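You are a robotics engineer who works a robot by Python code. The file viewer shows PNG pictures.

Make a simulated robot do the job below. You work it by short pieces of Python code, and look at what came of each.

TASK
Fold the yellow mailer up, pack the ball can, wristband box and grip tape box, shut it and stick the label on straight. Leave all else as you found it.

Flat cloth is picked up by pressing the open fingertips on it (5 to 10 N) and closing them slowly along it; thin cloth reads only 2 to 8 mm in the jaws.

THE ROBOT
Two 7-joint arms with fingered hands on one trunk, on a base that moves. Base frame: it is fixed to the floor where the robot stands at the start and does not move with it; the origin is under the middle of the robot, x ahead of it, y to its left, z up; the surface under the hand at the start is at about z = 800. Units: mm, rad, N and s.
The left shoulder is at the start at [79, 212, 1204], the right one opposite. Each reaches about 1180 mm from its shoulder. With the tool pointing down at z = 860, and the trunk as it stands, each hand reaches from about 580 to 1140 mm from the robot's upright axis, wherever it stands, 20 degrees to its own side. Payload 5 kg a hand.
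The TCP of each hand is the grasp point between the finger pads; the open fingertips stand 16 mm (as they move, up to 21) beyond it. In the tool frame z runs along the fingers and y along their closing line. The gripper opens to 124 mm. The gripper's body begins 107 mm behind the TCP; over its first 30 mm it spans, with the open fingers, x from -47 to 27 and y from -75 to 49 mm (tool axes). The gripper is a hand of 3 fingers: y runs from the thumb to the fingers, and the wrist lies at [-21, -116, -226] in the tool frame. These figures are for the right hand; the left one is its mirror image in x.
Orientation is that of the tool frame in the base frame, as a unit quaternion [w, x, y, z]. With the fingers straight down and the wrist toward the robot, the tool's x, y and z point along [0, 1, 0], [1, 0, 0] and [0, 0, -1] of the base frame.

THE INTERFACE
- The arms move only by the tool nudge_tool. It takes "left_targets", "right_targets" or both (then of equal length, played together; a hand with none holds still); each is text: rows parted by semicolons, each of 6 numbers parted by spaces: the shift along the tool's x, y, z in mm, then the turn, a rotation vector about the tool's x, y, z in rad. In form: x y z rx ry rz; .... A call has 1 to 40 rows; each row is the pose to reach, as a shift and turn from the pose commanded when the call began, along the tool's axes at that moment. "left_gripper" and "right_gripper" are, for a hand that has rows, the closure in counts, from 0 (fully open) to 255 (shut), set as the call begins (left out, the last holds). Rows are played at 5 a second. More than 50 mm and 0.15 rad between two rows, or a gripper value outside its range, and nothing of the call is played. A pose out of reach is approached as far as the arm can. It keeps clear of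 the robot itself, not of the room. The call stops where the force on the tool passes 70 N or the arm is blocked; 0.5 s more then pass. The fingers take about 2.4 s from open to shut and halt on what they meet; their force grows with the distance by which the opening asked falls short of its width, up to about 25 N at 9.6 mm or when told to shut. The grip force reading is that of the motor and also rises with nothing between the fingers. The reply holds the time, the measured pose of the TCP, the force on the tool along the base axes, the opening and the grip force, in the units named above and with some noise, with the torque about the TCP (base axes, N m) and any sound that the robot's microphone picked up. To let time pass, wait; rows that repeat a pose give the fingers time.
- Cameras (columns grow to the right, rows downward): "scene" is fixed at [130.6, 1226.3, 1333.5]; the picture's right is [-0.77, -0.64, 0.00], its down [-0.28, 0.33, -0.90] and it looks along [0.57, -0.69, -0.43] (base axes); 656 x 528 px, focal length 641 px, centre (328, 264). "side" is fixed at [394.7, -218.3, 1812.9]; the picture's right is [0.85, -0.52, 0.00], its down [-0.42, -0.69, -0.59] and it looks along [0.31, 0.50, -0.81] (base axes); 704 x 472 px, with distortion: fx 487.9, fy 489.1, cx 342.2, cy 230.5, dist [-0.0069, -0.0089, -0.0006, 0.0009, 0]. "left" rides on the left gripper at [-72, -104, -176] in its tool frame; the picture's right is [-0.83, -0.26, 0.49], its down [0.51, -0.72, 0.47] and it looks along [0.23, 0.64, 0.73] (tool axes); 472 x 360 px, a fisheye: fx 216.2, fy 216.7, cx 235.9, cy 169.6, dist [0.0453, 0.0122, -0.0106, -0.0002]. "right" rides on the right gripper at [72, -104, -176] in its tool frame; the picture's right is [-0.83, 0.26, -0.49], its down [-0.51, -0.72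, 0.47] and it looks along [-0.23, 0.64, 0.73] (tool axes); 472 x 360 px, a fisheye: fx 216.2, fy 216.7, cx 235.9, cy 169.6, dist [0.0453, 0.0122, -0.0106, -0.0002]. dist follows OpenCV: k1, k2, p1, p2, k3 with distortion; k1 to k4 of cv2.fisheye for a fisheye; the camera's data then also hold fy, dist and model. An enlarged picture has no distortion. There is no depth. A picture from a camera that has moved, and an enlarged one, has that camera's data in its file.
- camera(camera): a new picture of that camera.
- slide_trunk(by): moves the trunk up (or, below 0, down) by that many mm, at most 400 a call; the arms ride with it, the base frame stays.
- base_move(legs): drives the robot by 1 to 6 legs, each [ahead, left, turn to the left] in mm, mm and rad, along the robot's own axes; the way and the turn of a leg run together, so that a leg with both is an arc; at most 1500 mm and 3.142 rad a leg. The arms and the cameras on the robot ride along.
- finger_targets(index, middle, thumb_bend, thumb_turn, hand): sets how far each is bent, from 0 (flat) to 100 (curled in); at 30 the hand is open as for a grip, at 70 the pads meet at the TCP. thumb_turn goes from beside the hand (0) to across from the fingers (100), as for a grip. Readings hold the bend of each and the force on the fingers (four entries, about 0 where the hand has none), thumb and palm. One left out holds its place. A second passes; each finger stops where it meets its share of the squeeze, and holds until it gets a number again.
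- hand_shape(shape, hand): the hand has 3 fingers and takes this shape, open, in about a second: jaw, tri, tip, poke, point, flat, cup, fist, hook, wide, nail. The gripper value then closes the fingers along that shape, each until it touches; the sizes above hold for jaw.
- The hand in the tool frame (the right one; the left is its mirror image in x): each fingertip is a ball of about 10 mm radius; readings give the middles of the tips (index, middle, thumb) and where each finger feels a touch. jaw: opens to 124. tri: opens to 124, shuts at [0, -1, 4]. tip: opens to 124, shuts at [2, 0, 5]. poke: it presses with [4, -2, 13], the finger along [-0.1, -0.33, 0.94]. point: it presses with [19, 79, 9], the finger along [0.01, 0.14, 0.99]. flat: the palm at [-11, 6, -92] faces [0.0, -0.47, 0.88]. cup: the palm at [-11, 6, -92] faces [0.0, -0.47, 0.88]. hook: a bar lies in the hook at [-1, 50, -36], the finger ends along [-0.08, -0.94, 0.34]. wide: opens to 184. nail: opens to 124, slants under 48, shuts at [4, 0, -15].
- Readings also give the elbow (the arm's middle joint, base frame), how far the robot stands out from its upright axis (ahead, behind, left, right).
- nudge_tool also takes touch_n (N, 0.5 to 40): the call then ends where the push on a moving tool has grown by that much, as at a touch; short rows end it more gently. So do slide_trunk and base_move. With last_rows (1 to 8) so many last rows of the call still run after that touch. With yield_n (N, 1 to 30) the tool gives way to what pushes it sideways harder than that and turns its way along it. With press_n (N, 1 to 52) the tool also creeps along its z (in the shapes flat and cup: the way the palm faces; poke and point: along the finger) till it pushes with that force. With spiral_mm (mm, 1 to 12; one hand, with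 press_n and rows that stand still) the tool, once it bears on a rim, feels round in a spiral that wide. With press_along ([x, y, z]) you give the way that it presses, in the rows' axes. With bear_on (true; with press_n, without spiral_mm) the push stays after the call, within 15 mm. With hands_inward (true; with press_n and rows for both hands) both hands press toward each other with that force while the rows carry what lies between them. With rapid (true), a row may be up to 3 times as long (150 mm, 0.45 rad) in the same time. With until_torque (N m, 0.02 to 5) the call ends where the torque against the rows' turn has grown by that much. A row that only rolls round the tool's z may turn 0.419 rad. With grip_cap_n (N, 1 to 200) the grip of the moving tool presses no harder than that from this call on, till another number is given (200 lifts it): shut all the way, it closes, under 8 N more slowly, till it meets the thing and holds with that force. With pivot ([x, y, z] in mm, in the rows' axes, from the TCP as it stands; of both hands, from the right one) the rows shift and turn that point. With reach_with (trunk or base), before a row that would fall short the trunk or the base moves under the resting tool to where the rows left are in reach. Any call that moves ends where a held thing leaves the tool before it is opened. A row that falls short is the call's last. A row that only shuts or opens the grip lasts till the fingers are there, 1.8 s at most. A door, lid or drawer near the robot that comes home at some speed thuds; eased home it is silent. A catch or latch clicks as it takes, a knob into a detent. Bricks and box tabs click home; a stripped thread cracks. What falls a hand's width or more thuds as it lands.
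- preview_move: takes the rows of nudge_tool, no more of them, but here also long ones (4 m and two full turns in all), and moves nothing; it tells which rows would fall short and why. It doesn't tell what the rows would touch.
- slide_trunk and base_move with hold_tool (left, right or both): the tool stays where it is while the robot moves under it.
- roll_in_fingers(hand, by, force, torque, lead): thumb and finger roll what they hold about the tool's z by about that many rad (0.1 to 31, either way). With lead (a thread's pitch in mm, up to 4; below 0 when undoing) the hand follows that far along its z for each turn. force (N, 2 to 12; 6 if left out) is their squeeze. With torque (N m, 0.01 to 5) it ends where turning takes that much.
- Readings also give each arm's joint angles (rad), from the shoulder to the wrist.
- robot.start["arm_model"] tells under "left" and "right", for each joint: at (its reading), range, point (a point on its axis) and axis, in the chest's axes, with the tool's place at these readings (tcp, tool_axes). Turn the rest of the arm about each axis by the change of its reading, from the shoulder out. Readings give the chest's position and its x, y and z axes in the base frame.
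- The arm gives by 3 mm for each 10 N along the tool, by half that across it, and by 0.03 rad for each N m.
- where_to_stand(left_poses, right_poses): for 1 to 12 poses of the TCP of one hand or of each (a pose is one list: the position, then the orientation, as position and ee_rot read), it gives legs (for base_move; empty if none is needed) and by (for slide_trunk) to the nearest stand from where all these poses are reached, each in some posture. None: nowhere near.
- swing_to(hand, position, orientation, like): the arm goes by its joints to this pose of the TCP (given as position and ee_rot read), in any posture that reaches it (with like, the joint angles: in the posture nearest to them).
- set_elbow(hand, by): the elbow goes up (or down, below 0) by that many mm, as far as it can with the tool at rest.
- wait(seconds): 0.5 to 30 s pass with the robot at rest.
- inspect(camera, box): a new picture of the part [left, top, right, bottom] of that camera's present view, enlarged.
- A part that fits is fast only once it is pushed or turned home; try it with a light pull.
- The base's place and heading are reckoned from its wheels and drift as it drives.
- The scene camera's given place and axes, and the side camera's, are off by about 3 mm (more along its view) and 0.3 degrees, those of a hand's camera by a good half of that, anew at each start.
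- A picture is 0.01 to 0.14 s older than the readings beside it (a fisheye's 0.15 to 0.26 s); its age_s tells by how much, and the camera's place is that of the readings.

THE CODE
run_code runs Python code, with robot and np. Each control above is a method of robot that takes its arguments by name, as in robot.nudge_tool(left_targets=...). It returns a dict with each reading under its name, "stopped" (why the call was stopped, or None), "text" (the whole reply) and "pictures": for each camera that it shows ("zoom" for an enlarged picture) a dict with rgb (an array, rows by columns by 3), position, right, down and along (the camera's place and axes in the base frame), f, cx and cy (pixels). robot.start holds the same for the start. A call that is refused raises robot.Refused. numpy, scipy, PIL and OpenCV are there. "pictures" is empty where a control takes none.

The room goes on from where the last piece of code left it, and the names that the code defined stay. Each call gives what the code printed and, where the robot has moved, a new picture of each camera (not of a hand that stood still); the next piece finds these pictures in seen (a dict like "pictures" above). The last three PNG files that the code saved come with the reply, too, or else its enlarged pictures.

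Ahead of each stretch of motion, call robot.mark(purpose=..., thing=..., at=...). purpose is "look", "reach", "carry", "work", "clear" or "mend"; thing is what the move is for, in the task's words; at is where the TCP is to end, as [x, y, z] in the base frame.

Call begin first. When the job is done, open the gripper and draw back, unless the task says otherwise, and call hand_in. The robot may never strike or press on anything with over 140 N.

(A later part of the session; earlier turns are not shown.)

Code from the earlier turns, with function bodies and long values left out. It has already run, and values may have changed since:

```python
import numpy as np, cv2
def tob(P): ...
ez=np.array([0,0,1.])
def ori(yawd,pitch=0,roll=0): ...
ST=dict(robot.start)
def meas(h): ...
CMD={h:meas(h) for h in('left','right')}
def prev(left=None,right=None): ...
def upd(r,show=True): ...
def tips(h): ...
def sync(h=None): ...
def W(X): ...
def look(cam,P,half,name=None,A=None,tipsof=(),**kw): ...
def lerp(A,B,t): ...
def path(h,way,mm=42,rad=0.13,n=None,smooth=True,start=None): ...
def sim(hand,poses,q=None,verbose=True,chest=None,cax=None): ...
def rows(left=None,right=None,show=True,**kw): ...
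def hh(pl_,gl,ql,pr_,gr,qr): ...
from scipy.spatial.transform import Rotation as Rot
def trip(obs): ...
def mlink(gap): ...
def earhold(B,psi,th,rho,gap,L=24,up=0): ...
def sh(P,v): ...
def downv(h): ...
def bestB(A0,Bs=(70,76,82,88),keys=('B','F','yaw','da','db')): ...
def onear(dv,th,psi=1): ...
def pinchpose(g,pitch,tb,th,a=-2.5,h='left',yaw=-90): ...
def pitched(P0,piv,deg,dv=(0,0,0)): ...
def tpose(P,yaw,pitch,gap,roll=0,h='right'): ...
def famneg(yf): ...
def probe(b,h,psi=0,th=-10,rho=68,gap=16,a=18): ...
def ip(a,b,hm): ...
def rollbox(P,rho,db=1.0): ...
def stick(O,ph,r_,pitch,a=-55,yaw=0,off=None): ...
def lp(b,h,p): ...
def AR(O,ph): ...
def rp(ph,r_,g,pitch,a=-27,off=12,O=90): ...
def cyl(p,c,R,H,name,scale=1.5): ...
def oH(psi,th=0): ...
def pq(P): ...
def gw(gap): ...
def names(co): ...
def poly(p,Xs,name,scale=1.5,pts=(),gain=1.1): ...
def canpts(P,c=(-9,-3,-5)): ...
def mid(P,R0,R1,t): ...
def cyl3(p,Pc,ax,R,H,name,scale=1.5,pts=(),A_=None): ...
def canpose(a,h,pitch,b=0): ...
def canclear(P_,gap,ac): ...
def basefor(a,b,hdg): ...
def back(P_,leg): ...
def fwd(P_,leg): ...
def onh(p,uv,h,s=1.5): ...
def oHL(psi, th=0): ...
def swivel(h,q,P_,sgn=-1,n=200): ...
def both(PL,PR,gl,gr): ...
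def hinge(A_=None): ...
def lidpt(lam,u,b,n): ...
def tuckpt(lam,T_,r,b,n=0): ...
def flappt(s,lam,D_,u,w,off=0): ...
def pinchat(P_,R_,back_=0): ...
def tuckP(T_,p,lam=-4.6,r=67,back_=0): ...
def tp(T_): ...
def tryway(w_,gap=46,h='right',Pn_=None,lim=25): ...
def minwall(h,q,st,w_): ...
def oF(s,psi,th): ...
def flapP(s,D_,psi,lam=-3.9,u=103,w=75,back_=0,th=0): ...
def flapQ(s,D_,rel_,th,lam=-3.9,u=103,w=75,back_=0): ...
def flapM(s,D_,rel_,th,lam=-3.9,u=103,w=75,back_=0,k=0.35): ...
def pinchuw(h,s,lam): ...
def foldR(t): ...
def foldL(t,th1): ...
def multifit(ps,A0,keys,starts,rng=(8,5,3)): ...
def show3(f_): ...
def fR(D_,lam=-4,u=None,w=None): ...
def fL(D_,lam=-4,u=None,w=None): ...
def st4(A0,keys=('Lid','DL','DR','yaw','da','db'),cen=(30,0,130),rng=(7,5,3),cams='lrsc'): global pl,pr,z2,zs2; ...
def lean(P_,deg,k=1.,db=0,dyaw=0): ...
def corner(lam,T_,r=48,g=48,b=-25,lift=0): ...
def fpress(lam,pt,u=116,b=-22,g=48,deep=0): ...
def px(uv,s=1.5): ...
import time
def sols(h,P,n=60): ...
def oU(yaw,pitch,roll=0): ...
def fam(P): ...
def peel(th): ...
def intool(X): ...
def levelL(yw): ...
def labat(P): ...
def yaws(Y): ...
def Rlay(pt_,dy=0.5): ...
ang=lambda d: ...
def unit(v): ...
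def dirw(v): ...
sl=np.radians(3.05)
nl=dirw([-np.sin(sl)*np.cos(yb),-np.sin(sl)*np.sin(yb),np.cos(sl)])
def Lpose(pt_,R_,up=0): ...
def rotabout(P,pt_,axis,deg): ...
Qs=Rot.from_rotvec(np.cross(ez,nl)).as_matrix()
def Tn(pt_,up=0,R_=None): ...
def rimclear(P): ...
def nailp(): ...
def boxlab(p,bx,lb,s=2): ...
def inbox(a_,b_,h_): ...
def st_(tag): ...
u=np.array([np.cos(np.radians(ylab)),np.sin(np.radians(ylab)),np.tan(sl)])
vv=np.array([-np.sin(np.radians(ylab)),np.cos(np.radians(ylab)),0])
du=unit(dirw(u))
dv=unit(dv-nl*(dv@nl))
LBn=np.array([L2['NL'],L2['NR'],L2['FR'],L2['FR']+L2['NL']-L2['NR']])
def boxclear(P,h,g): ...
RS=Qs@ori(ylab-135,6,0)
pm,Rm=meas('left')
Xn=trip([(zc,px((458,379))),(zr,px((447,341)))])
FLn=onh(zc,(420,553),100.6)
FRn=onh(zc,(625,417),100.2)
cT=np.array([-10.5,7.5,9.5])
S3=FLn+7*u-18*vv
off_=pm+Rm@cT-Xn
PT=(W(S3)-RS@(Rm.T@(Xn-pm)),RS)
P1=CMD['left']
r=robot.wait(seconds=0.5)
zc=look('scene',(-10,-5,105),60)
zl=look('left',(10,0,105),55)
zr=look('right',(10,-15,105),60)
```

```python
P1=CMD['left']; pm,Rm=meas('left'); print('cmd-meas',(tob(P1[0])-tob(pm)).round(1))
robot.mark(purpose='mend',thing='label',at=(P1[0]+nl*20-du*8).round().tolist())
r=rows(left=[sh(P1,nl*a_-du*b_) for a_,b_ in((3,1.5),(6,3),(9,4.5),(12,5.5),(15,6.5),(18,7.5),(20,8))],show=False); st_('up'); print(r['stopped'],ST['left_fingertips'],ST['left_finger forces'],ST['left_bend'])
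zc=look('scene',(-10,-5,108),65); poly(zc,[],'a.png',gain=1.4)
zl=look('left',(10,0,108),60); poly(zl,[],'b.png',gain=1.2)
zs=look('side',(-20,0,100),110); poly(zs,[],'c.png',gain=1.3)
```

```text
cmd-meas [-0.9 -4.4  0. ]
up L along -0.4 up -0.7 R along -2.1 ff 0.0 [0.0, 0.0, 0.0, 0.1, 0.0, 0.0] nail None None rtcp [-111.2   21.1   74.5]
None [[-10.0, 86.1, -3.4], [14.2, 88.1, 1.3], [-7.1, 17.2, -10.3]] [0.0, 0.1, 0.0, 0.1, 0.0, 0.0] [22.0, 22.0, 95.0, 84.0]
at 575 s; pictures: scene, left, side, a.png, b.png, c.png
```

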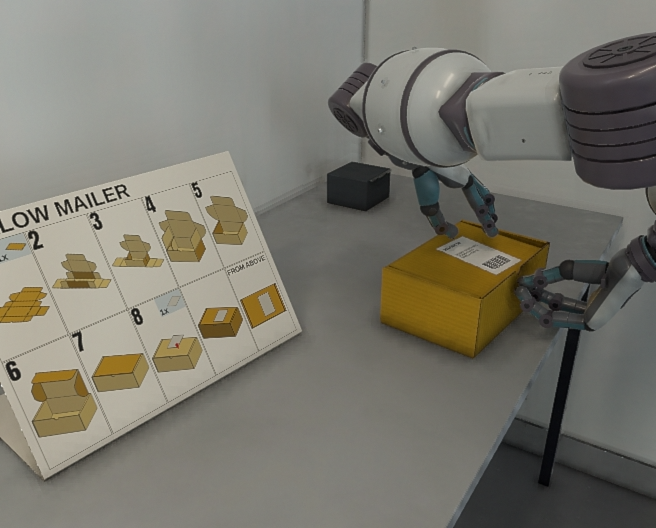

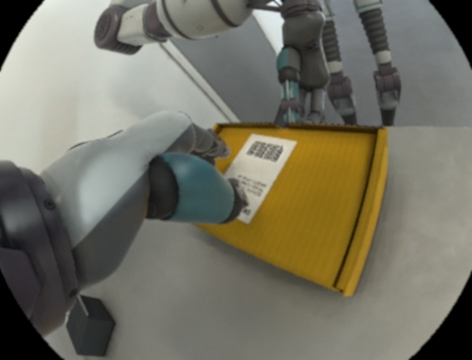

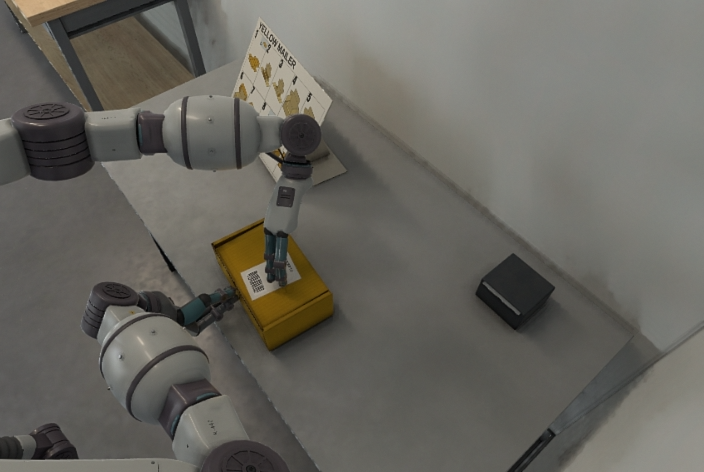

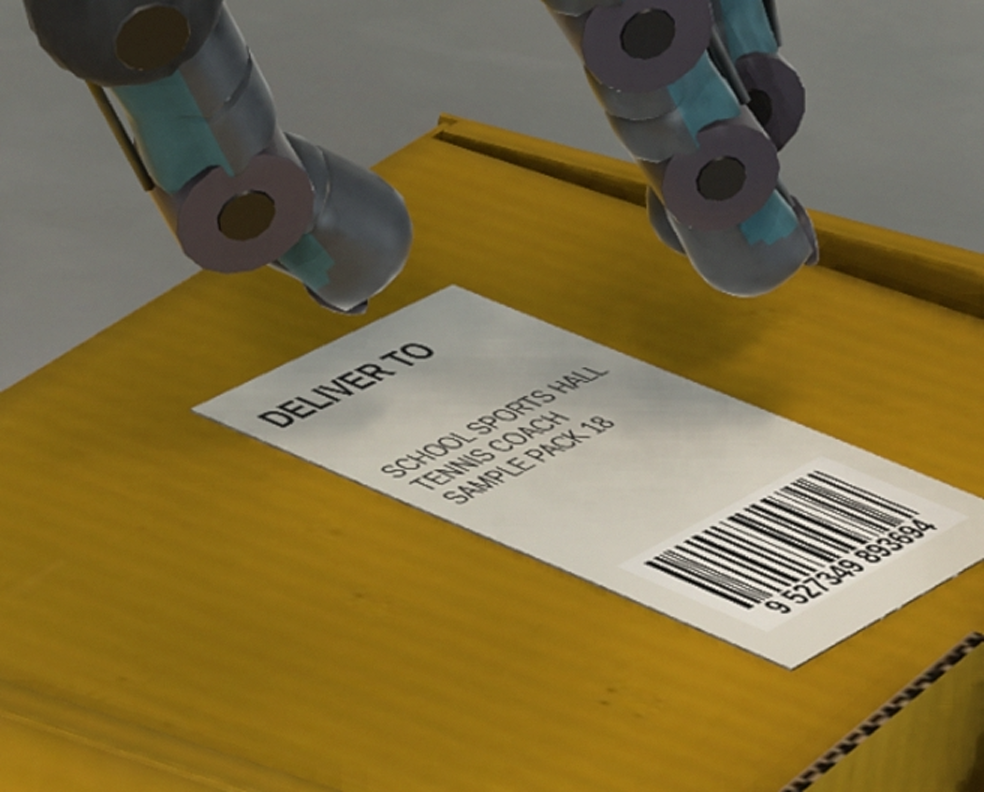

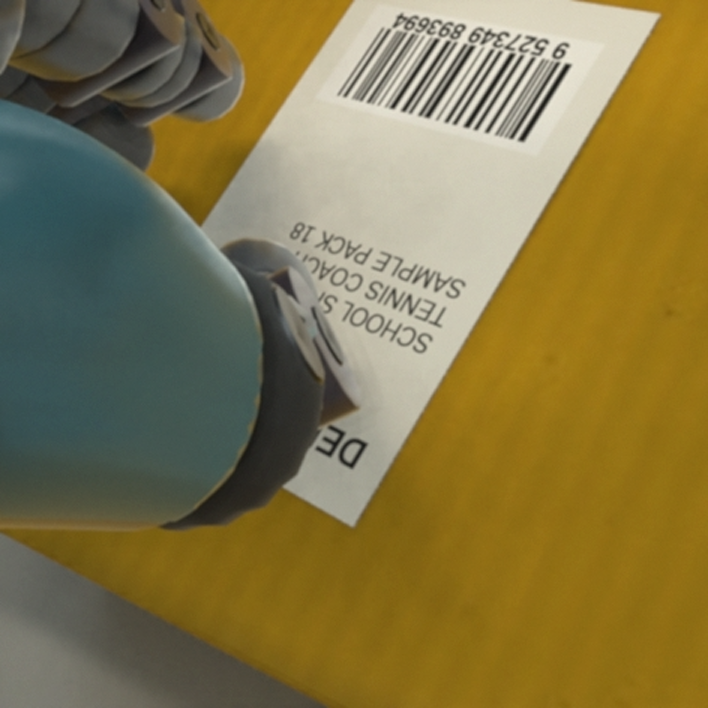

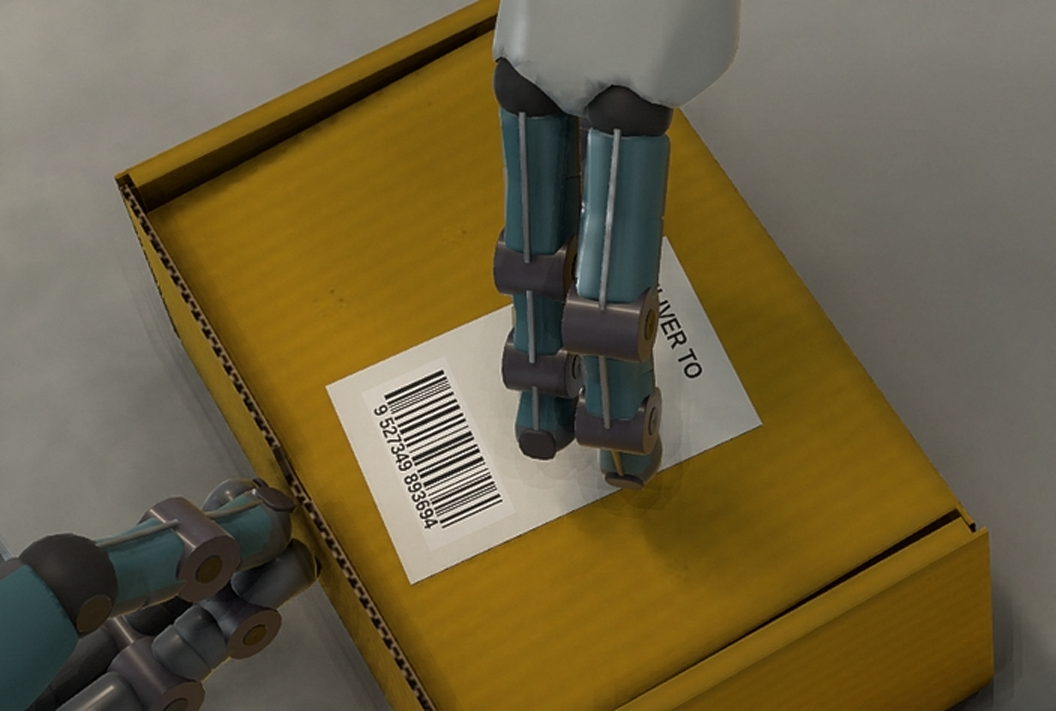

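```python
P1=CMD['left']
r=rows(left=[sh(P1,ez*8),sh(P1,ez*16),sh(P1,ez*22),sh(P1,ez*22),sh(P1,ez*22)],left_gripper=gw(70)); print(ST['left_fingertips'],ST['left_bend'],ST['left_shape'])
zs1=look('side',(-22,0,95),155); poly(zs1,[],'a.png',gain=1.4,scale=2)
zc1=look('scene',(-22,0,90),140); poly(zc1,[],'b.png',gain=1.4,scale=2)
```

```text
t 575.8 stopped: None ["left joints allow a turn about the tool's z of: [1.047, -4.538]", 'stops so far: 1']
  l tcp [ 38.8   2.8 144.7] F [-0.4 -0.   0.3] gap 70.3 ff [0.0, 0.0, 0.0, 0.0, 0.0, 0.1] elb [-214.  308.  418.] 
     tips [[-3.0, -16.2, 141.6], [10.3, -36.6, 142.8], [76.3, 28.5, 138.9]]
  r tcp [-111.9   22.    74.3] F [-1.   0.2  0.8] gap 0.0 ff [0.0, 0.0, 0.1, 0.0, 0.1, 0.1] elb [-333. -365.  320.] 
     tips [[-108.3, 14.4, 67.8], [-107.3, 36.7, 71.2], [-108.9, 22.4, 79.9]]
[[-8.0, 45.0, 5.4], [16.4, 45.5, 5.1], [-0.2, -45.7, 3.2]] [47.0, 47.0, 48.0, 100.0] wide
at 576 s; pictures: scene, left, side, a.png, b.png
```

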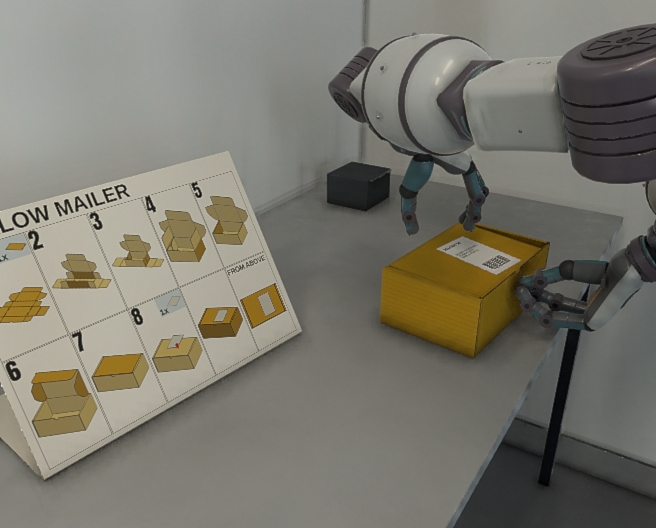

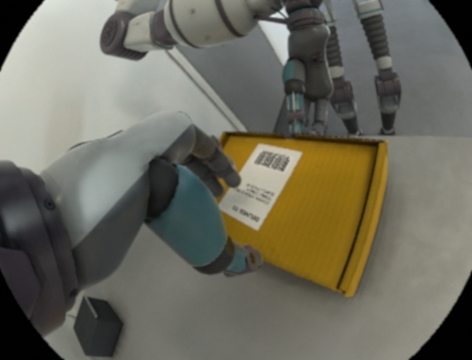

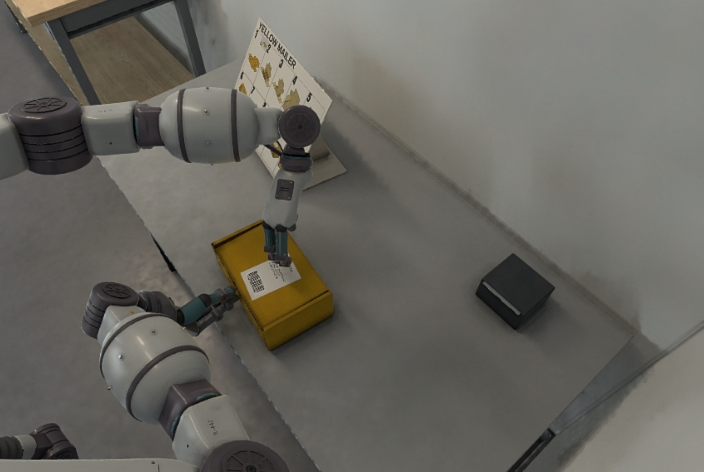

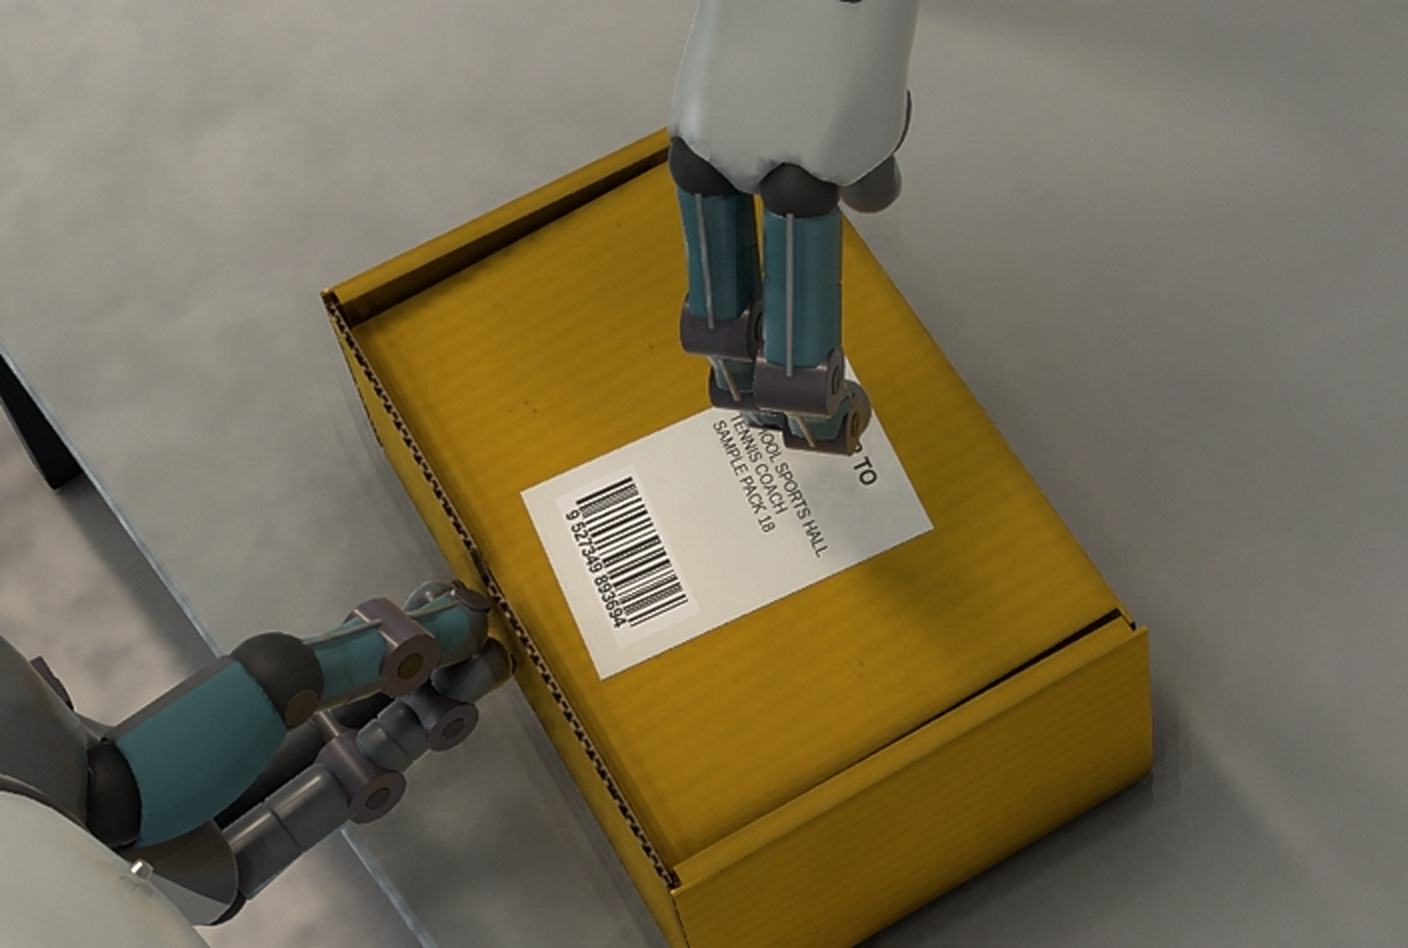

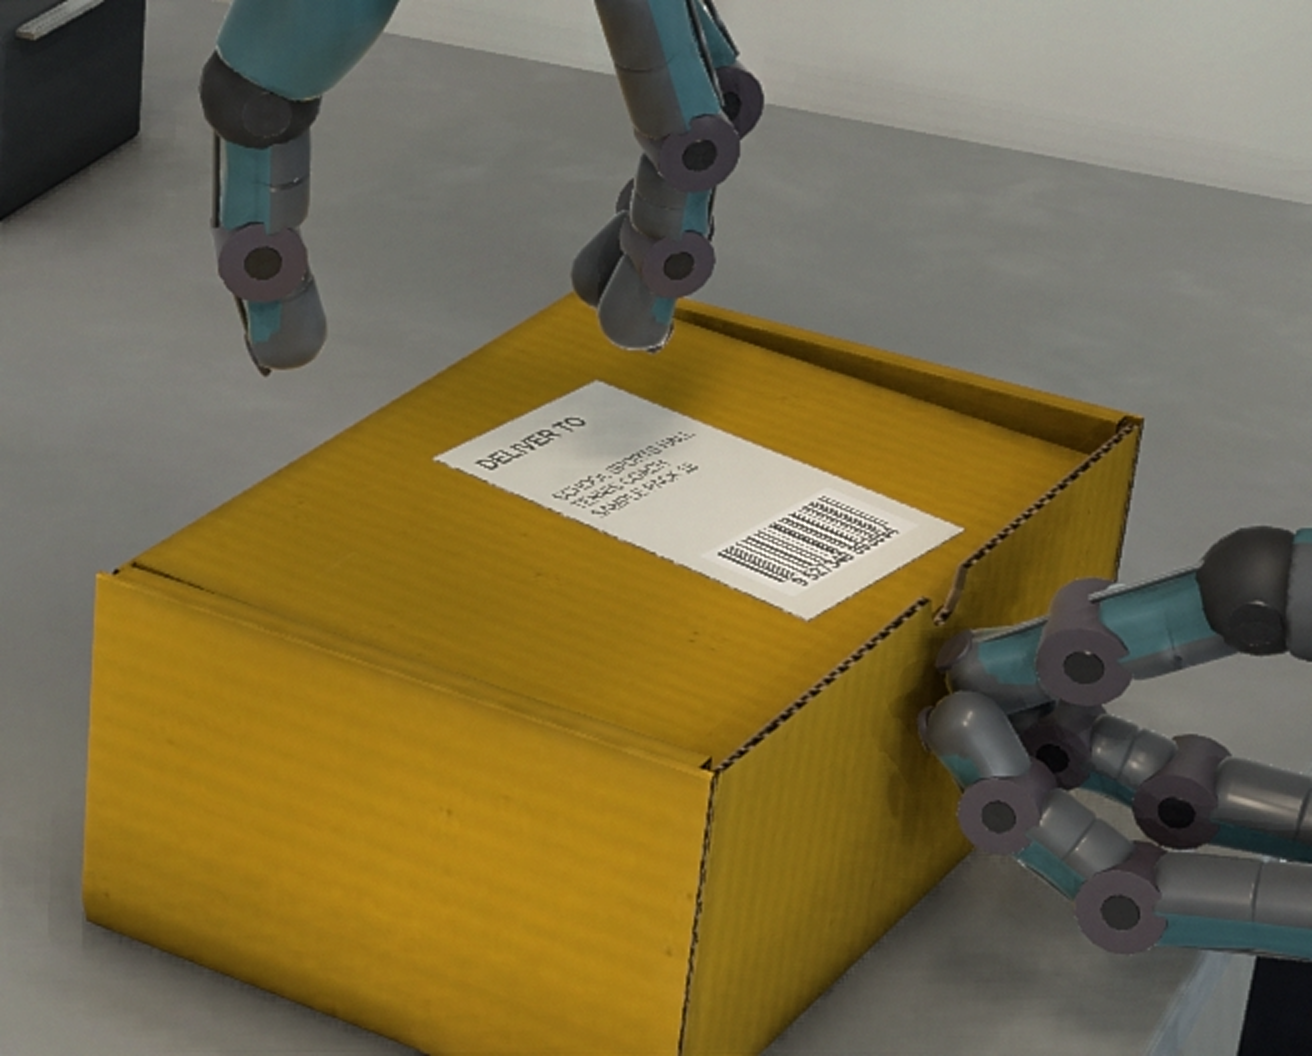

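```python
cb2,yb2,L2=boxlab(zs1,{'FL':(321,293),'FR':(674,891),'BR':(1147,627)},{'NL':(521,491),'FR':(934,528),'NR':(603,679)})
_=boxlab(zc1,{'BL':(96,574),'FL':(715,774),'FR':(1143,418)},{'FL':(433,459),'FR':(597,380),'NR':(965,529),'NL':(806,620)})
```

```text
box centre [-16.2   2.3] yaw -11.94 res 0.5
NL [-69.1  39.7  94.5] in box [-59.5  25.7]
FR [ 14.7 -67.8 100. ] in box [ 44.7 -62.1]
NR [-92.9 -32.8  94. ] in box [-67.8 -50.1]
FR NR skew -6.08 113.3
NL NR skew -6.26 76.3
box centre [-16.5  -1.1] yaw -12.12 res 1.7
FL [ 38.5   4.7 100.4] in box [52.6 17.2]
FR [ 14.7 -67.4 100. ] in box [ 44.4 -58.3]
NR [-93.4 -29.   93.9] in box [-69.4 -43.4]
NL [-69.2  42.7  94.4] in box [-60.7  31.7]
FR NR skew -7.46 114.9
FL NL skew -7.32 114.4
FL FR skew -6.16 75.9
NL NR skew -6.57 75.6
at 576 s; pictures: none, as the robot has not moved
```

```python
yb2d=np.degrees(yb2); ylab=ang(L2['FR']-L2['NR']); print(ylab)
def setlab():
    global u,vv,du,dv,nl,Qs,LBn,ylab,yb2d
    yb2d=np.degrees(yb2); ylab=ang(L2['FR']-L2['NR'])
    u=np.array([np.cos(np.radians(ylab)),np.sin(np.radians(ylab)),np.tan(sl)]); vv=np.array([-np.sin(np.radians(ylab)),np.cos(np.radians(ylab)),0])
    nl=dirw([-np.sin(sl)*np.cos(yb2),-np.sin(sl)*np.sin(yb2),np.cos(sl)]); Qs=Rot.from_rotvec(np.cross(ez,nl)).as_matrix()
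    du=unit(dirw(u)); dv=-dirw(vv); dv=unit(dv-nl*(dv@nl))
    LBn=np.array([L2['NL'],L2['NR'],L2['FR'],L2['FR']+L2['NL']-L2['NR']])
setlab()
RB=(W(inbox(-42,-158.5,76)),oU(yb2d+8,80)); print(boxclear(RB,'right',1))
wr=[(W(inbox(-125,-5,78)),oU(yb2d+5,82)),(W(inbox(-118,-172,82)),oU(yb2d,80)),(W(inbox(-55,-172,78)),oU(yb2d+6,80)),RB]
PR=path('right',wr,mm=32); print(len(PR),[boxclear(P,'right',1)[0] for P in PR])
sw=swivel('right',np.array(ST['right_joint angles']),CMD['right'],-1)
for q,e,c in sw[32::5]: print(q.round(2),e.round(),minwall('right',q,CMD['right'],wr)[1:])
RS=Qs@ori(ylab-55,28,0); cT=np.array([-5.5,-30.3,16.2])
S3=L2['NL']+7*u+7*vv+[1.5,0,0]
wl=[(W((-10,25,150)),lerp(CMD['left'],Tn(S3,0,RS),.6)[1]),Tn(S3,22,RS),Tn(S3,4,RS)]
PL=path('left',wl,mm=30); print(len(PL)); sim('left',PL); print(prev(left=PL)['text'][:30],[boxclear(P,'left',50)[0] for P in PL])
print(hh(PL[-1],31,None,RB,1,None))
```

```text
-18.018465263340033
(2, 'middle', [-42.0, -142.0, 65.0], 21)
9 [23, 25, 24, 23, 22, 22, 18, 15, 2]
[ 0.51  0.53 -0.94  2.14 -0.18 -1.5  -2.  ] [-527. -318.  140.] (82, np.float64(1.24), [(-539, -318, 135), (-602, -450, 220), (-576, -462, 240), (-566, -456, 236)])
[ 0.42  0.46 -0.83  2.14 -0.23 -1.48 -2.11] [-560. -292.  118.] (104, np.float64(1.25), [(-575, -291, 114), (-637, -422, 189), (-605, -437, 207), (-593, -432, 203)])
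[ 0.34  0.39 -0.72  2.14 -0.27 -1.45 -2.23] [-594. -261.   98.] (135, np.float64(1.26), [(-611, -259, 96), (-671, -385, 158), (-633, -404, 173), (-620, -400, 171)])
[ 0.26  0.3  -0.62  2.14 -0.31 -1.41 -2.34] [-627. -223.   83.] (174, np.float64(1.27), [(-645, -221, 82), (-704, -339, 130), (-659, -362, 142), (-645, -359, 141)])
[ 0.19  0.2  -0.53  2.14 -0.35 -1.37 -2.47] [-657. -181.   73.] (219, np.float64(1.28), [(-678, -178, 73), (-731, -286, 108), (-682, -314, 116), (-666, -313, 115)])
[ 0.14  0.09 -0.45  2.14 -0.38 -1.33 -2.59] [-685. -134.   68.] (270, np.float64(1.28), [(-707, -130, 70), (-752, -230, 92), (-699, -262, 95), (-683, -263, 94)])
11
left q [ 1.16  0.65 -1.29  1.75  1.6  -0.43 -0.67] err 0.1 elbow [-357.  591.  310.] wrist [-97. 235. 268.] {'tab': 202, 'wall': 374, 'board': 160}
every row is in reach
left fin [27, 27, 26, 25, 24, 23, 22, 20, 18, 14, -4]
(132, 'index', 'middle')
at 576 s; pictures: scene, side
```

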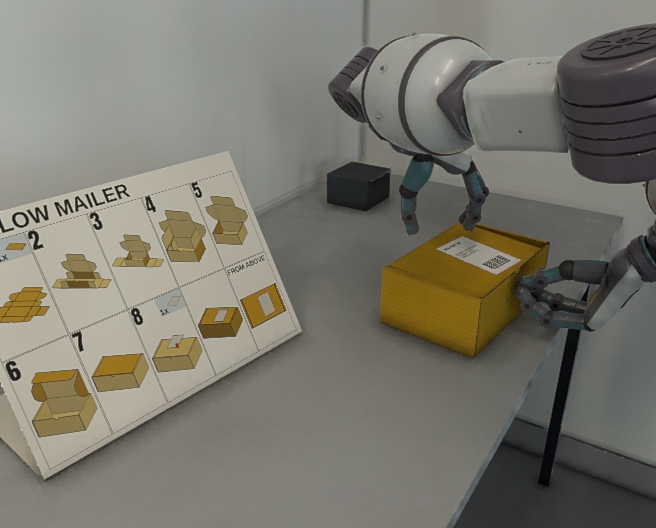

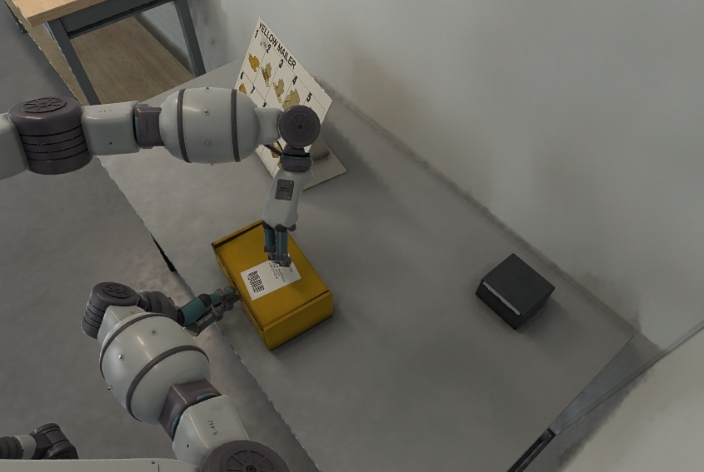

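```python
wl=[(W((-10,25,150)),lerp(CMD['left'],Tn(S3,0,RS),.6)[1]),Tn(S3,22,RS),Tn(S3,8,RS)]
PL=path('left',wl,mm=32); n=len(PL)
robot.mark(purpose='mend',thing='label',at=Tn(S3,0,RS)[0].round().tolist())
r=rows(left=PL,right=path('right',[wr[0]],n=3)+[wr[0]]*(n-3),left_gripper=gw(31),grip_cap_n=25,show=False)
r=robot.set_elbow(hand='right',by=-215); upd(r,False); print(r['stopped'],tob(ST['right_elbow']).round(),np.round(ST['right_joint angles'],2))
sync('right'); mw=minwall('right',np.array(ST['right_joint angles']),CMD['right'],wr[1:]); print(mw[1:])
PR=path('right',wr[1:],mm=32); t_=prev(right=PR)['text']; print(t_[:30])
if mw[1]>85 and t_.startswith('every'):
    r=rows(right=PR)
pm,Rm=meas('left'); print('nail',tob(pm+Rm@cT).round(1),S3.round(1),ST['left_fingertips'])
time.sleep(0.3)
zs=look('side',(-45,-30,95),130); poly(zs,[LBn],'a.png',gain=1.3)
zr=look('right',(-60,10,100),70); poly(zr,[LBn],'b.png',gain=1.3,pts=tips('left'))
zl=look('left',(-60,15,100),55); poly(zl,[LBn],'c.png',gain=1.3)
```

```text
None [-603. -268.   99.] [ 0.32  0.4  -0.75  2.2  -0.3  -1.5  -2.19]
(129, np.float64(1.26), [(-665, -392, 162), (-628, -410, 179), (-615, -406, 176)])
every row is in reach
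right fi
t 584.1 stopped: None ["right joints allow a turn about the tool's z of: [5.934, -1.745]", 'stops so far: 1']
  l tcp [-47.1  27.5 132.4] F [ 0.7 -0.2 -0.6] gap 29.6 ff [0.0, 0.1, 0.0, 0.0, 0.0, 0.1] elb [-350.  591.  318.] 
     tips [[-48.0, 2.0, 139.7], [-24.9, 9.1, 140.4], [-52.1, 46.9, 115.7]]
  r tcp [ -90.9 -144.2   76.6] F [ 0.5  0.2 -0.3] gap 0.0 ff [0.2, 0.0, 0.0, 0.0, 0.1, 0.0] elb [-616. -406.  176.] 
     tips [[-87.5, -148.1, 70.3], [-86.9, -129.2, 73.5], [-88.2, -141.5, 81.0]]
nail [-56.6  43.8 103.2] [-58.8  44.2  94.8] [[-8.1, 24.7, 5.2], [16.1, 24.6, 5.5], [0.2, -25.7, 4.7]]
at 584 s; pictures: scene, right, left, side, a.png, b.png, c.png
```

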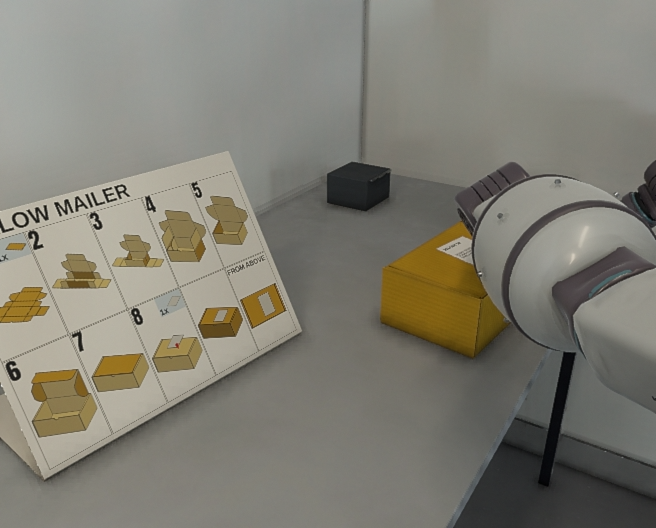

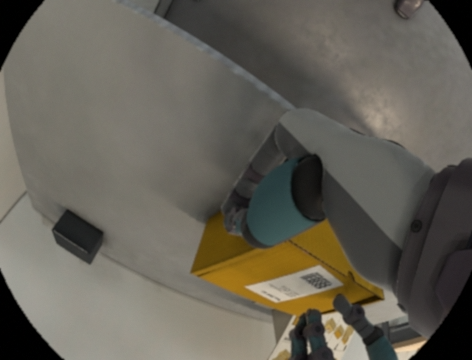

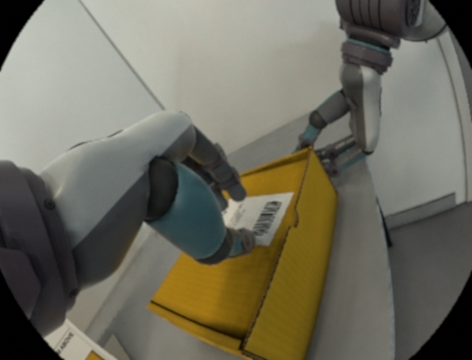

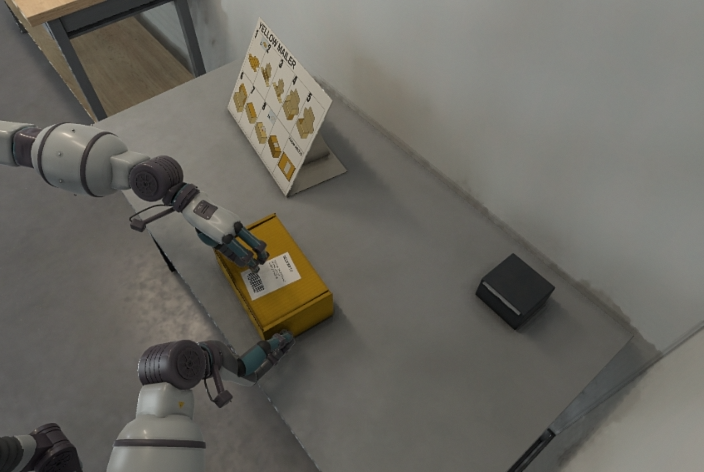

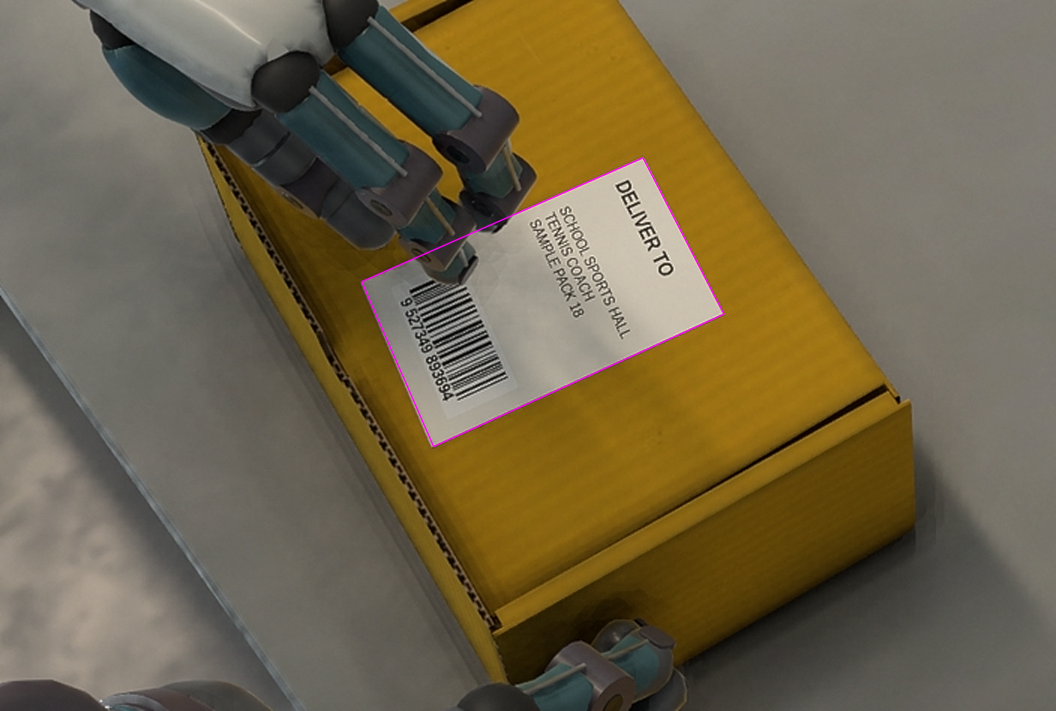

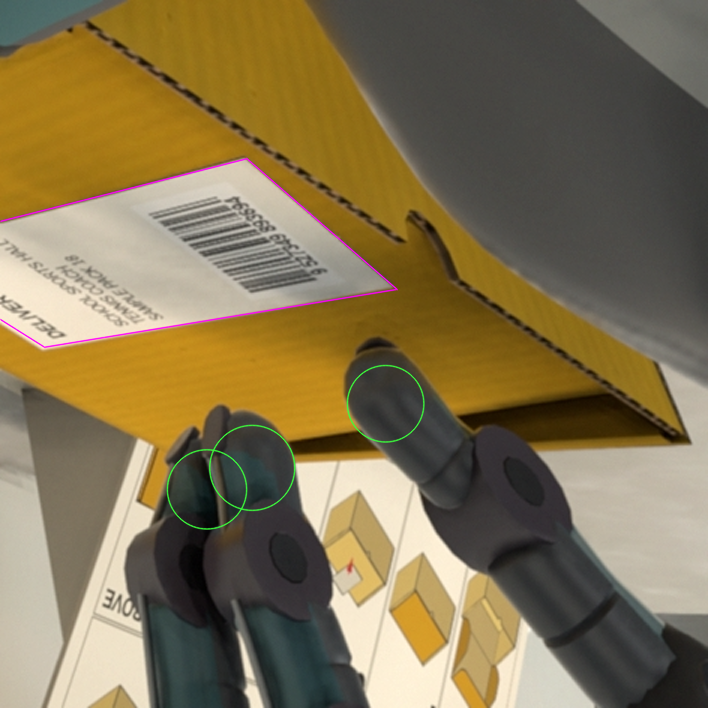

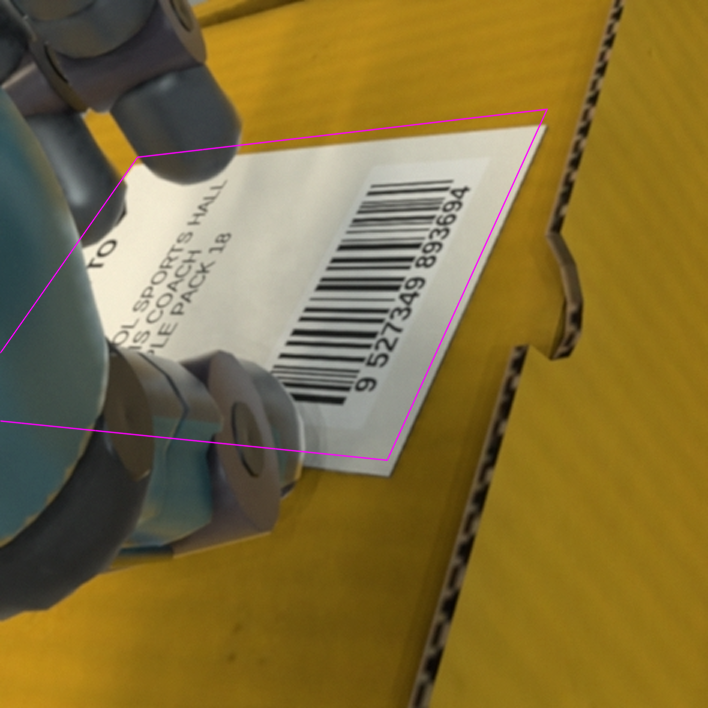

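```python
def st_(tag):
    Fl=np.array(ST['left_force']); Fr=np.array(ST['right_force'])
    print(tag,'L u %.1f v %.1f up %.1f | R u %.1f v %.1f'%(Fl@du,-Fl@dv,Fl@nl,Fr@du,-Fr@dv),'ff',ST['left_finger forces'][4],ST['left_finger forces'][:2],'nail',nailp(),'tip',ST['left_fingertips'][2])
sync('left'); P1=sh(CMD['left'],-dv*2.5-du*1.5)
r=rows(left=[sh(P1,-nl*4),sh(P1,-nl*7.5),sh(P1,-nl*10),sh(P1,-nl*10)],show=False); st_('down')
for k in range(5):
    if np.array(ST['left_force'])@nl>7: break
    r=rows(left=[sh(CMD['left'],-nl*2)]*2,show=False); st_(k)
time.sleep(0.3)
zr=look('right',(-62,35,98),35); poly(zr,[],'b.png',gain=1.3)
zl=look('left',(-60,30,100),40); poly(zl,[],'c.png',gain=1.3)
```

```text
down L u 0.1 v -0.6 up 1.6 | R u 1.1 v 0.1 ff 1.9 [0.0, 0.1] nail [-57.7  44.8  91.7] tip [0.2, -25.7, 4.7]
0 L u -0.1 v 0.4 up 1.2 | R u -0.6 v -0.1 ff 1.8 [0.0, 0.0] nail [-56.4  45.1  92.9] tip [-0.2, -25.2, 3.1]
1 L u 1.9 v 0.9 up 4.9 | R u -0.0 v -0.4 ff 5.1 [0.1, 0.0] nail [-56.6  45.2  92.8] tip [-0.2, -25.2, 3.1]
2 L u 0.5 v 1.0 up 10.4 | R u 0.0 v 0.2 ff 10.5 [0.1, 0.0] nail [-58.   45.1  92. ] tip [0.0, -25.3, 4.1]
at 588 s; pictures: scene, left, side, b.png, c.png
```

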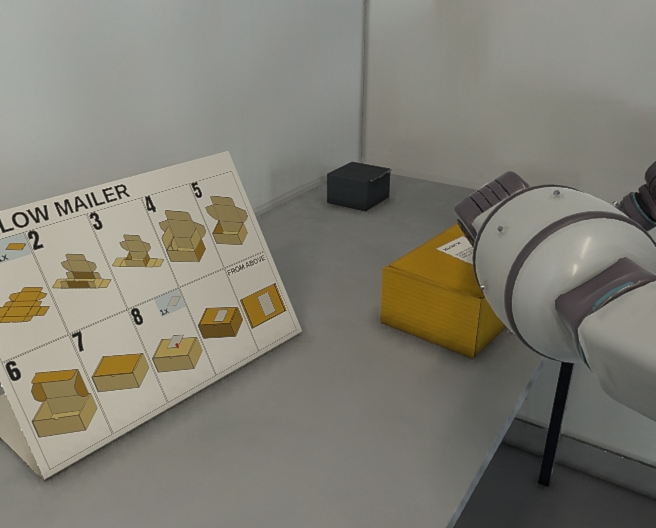

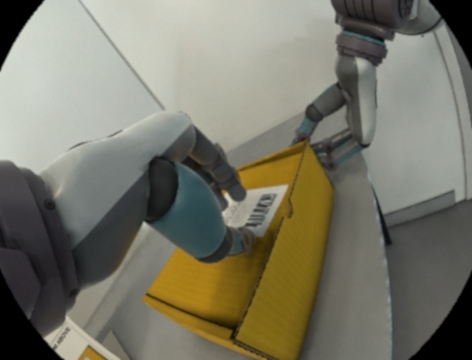

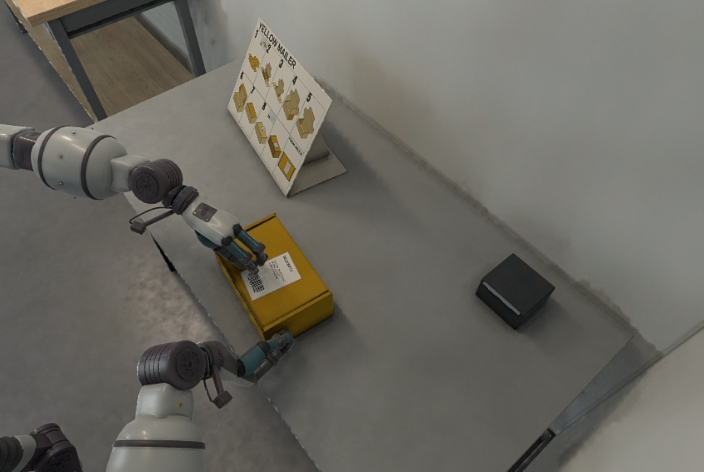

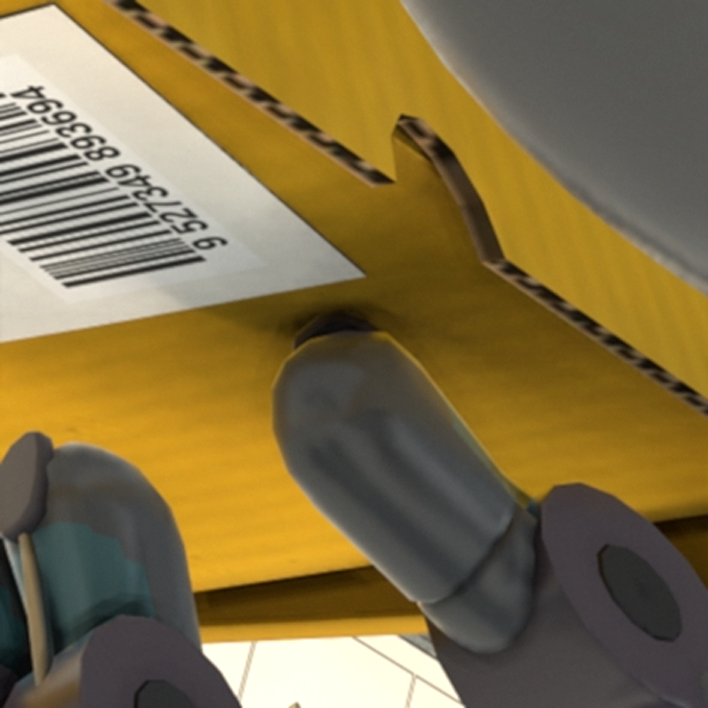

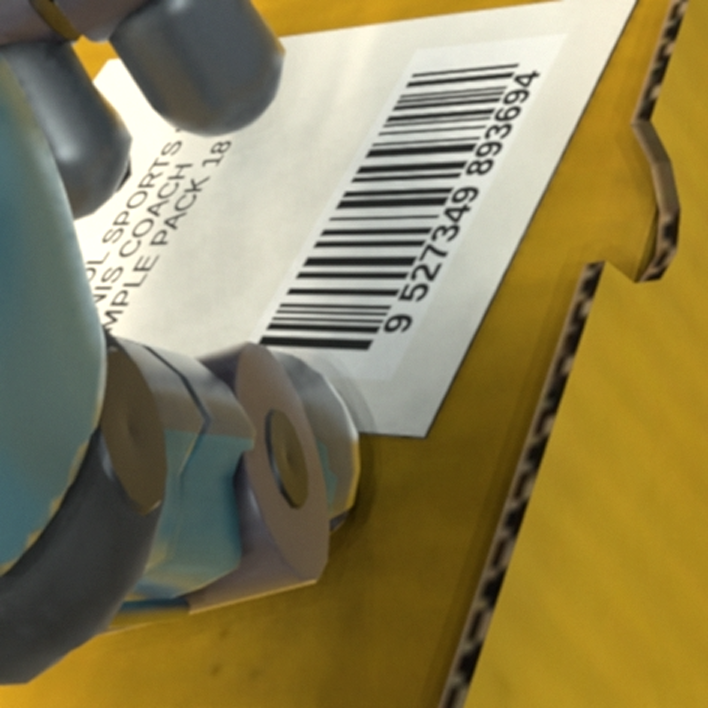

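```python
P1=CMD['left']
robot.mark(purpose='mend',thing='label',at=(P1[0]+dv*16).round().tolist())
for s_,nm in (((2,4,6,7.5,9),'a.png'),((10.5,12,12),'b.png'),((13.5,15,15),'c.png')):
    r=rows(left=[sh(P1,dv*x+nl*0.5) for x in s_],show=False); st_(s_[-1])
    time.sleep(0.25); zr=look('right',(-55,22,98),45); poly(zr,[],nm,gain=1.3,scale=1.4)
    if np.linalg.norm(ST['left_force'])>28: break
```

```text
9 L u 1.3 v 5.3 up 13.4 | R u 1.0 v -0.1 ff 13.5 [0.0, 0.1] nail [-59.7  42.2  92.7] tip [1.2, -28.3, 4.1]
12 L u 1.2 v 2.5 up 8.6 | R u -0.3 v -1.3 ff 10.2 [0.0, 0.1] nail [-64.   36.1  92.1] tip [-2.3, -25.8, 2.6]
15 L u -0.8 v 4.4 up 11.5 | R u -0.7 v -0.6 ff 13.9 [0.0, 0.0] nail [-63.8  33.6  93.4] tip [-0.2, -27.0, 3.0]
at 591 s; pictures: scene, left, side, a.png, b.png, c.png
```

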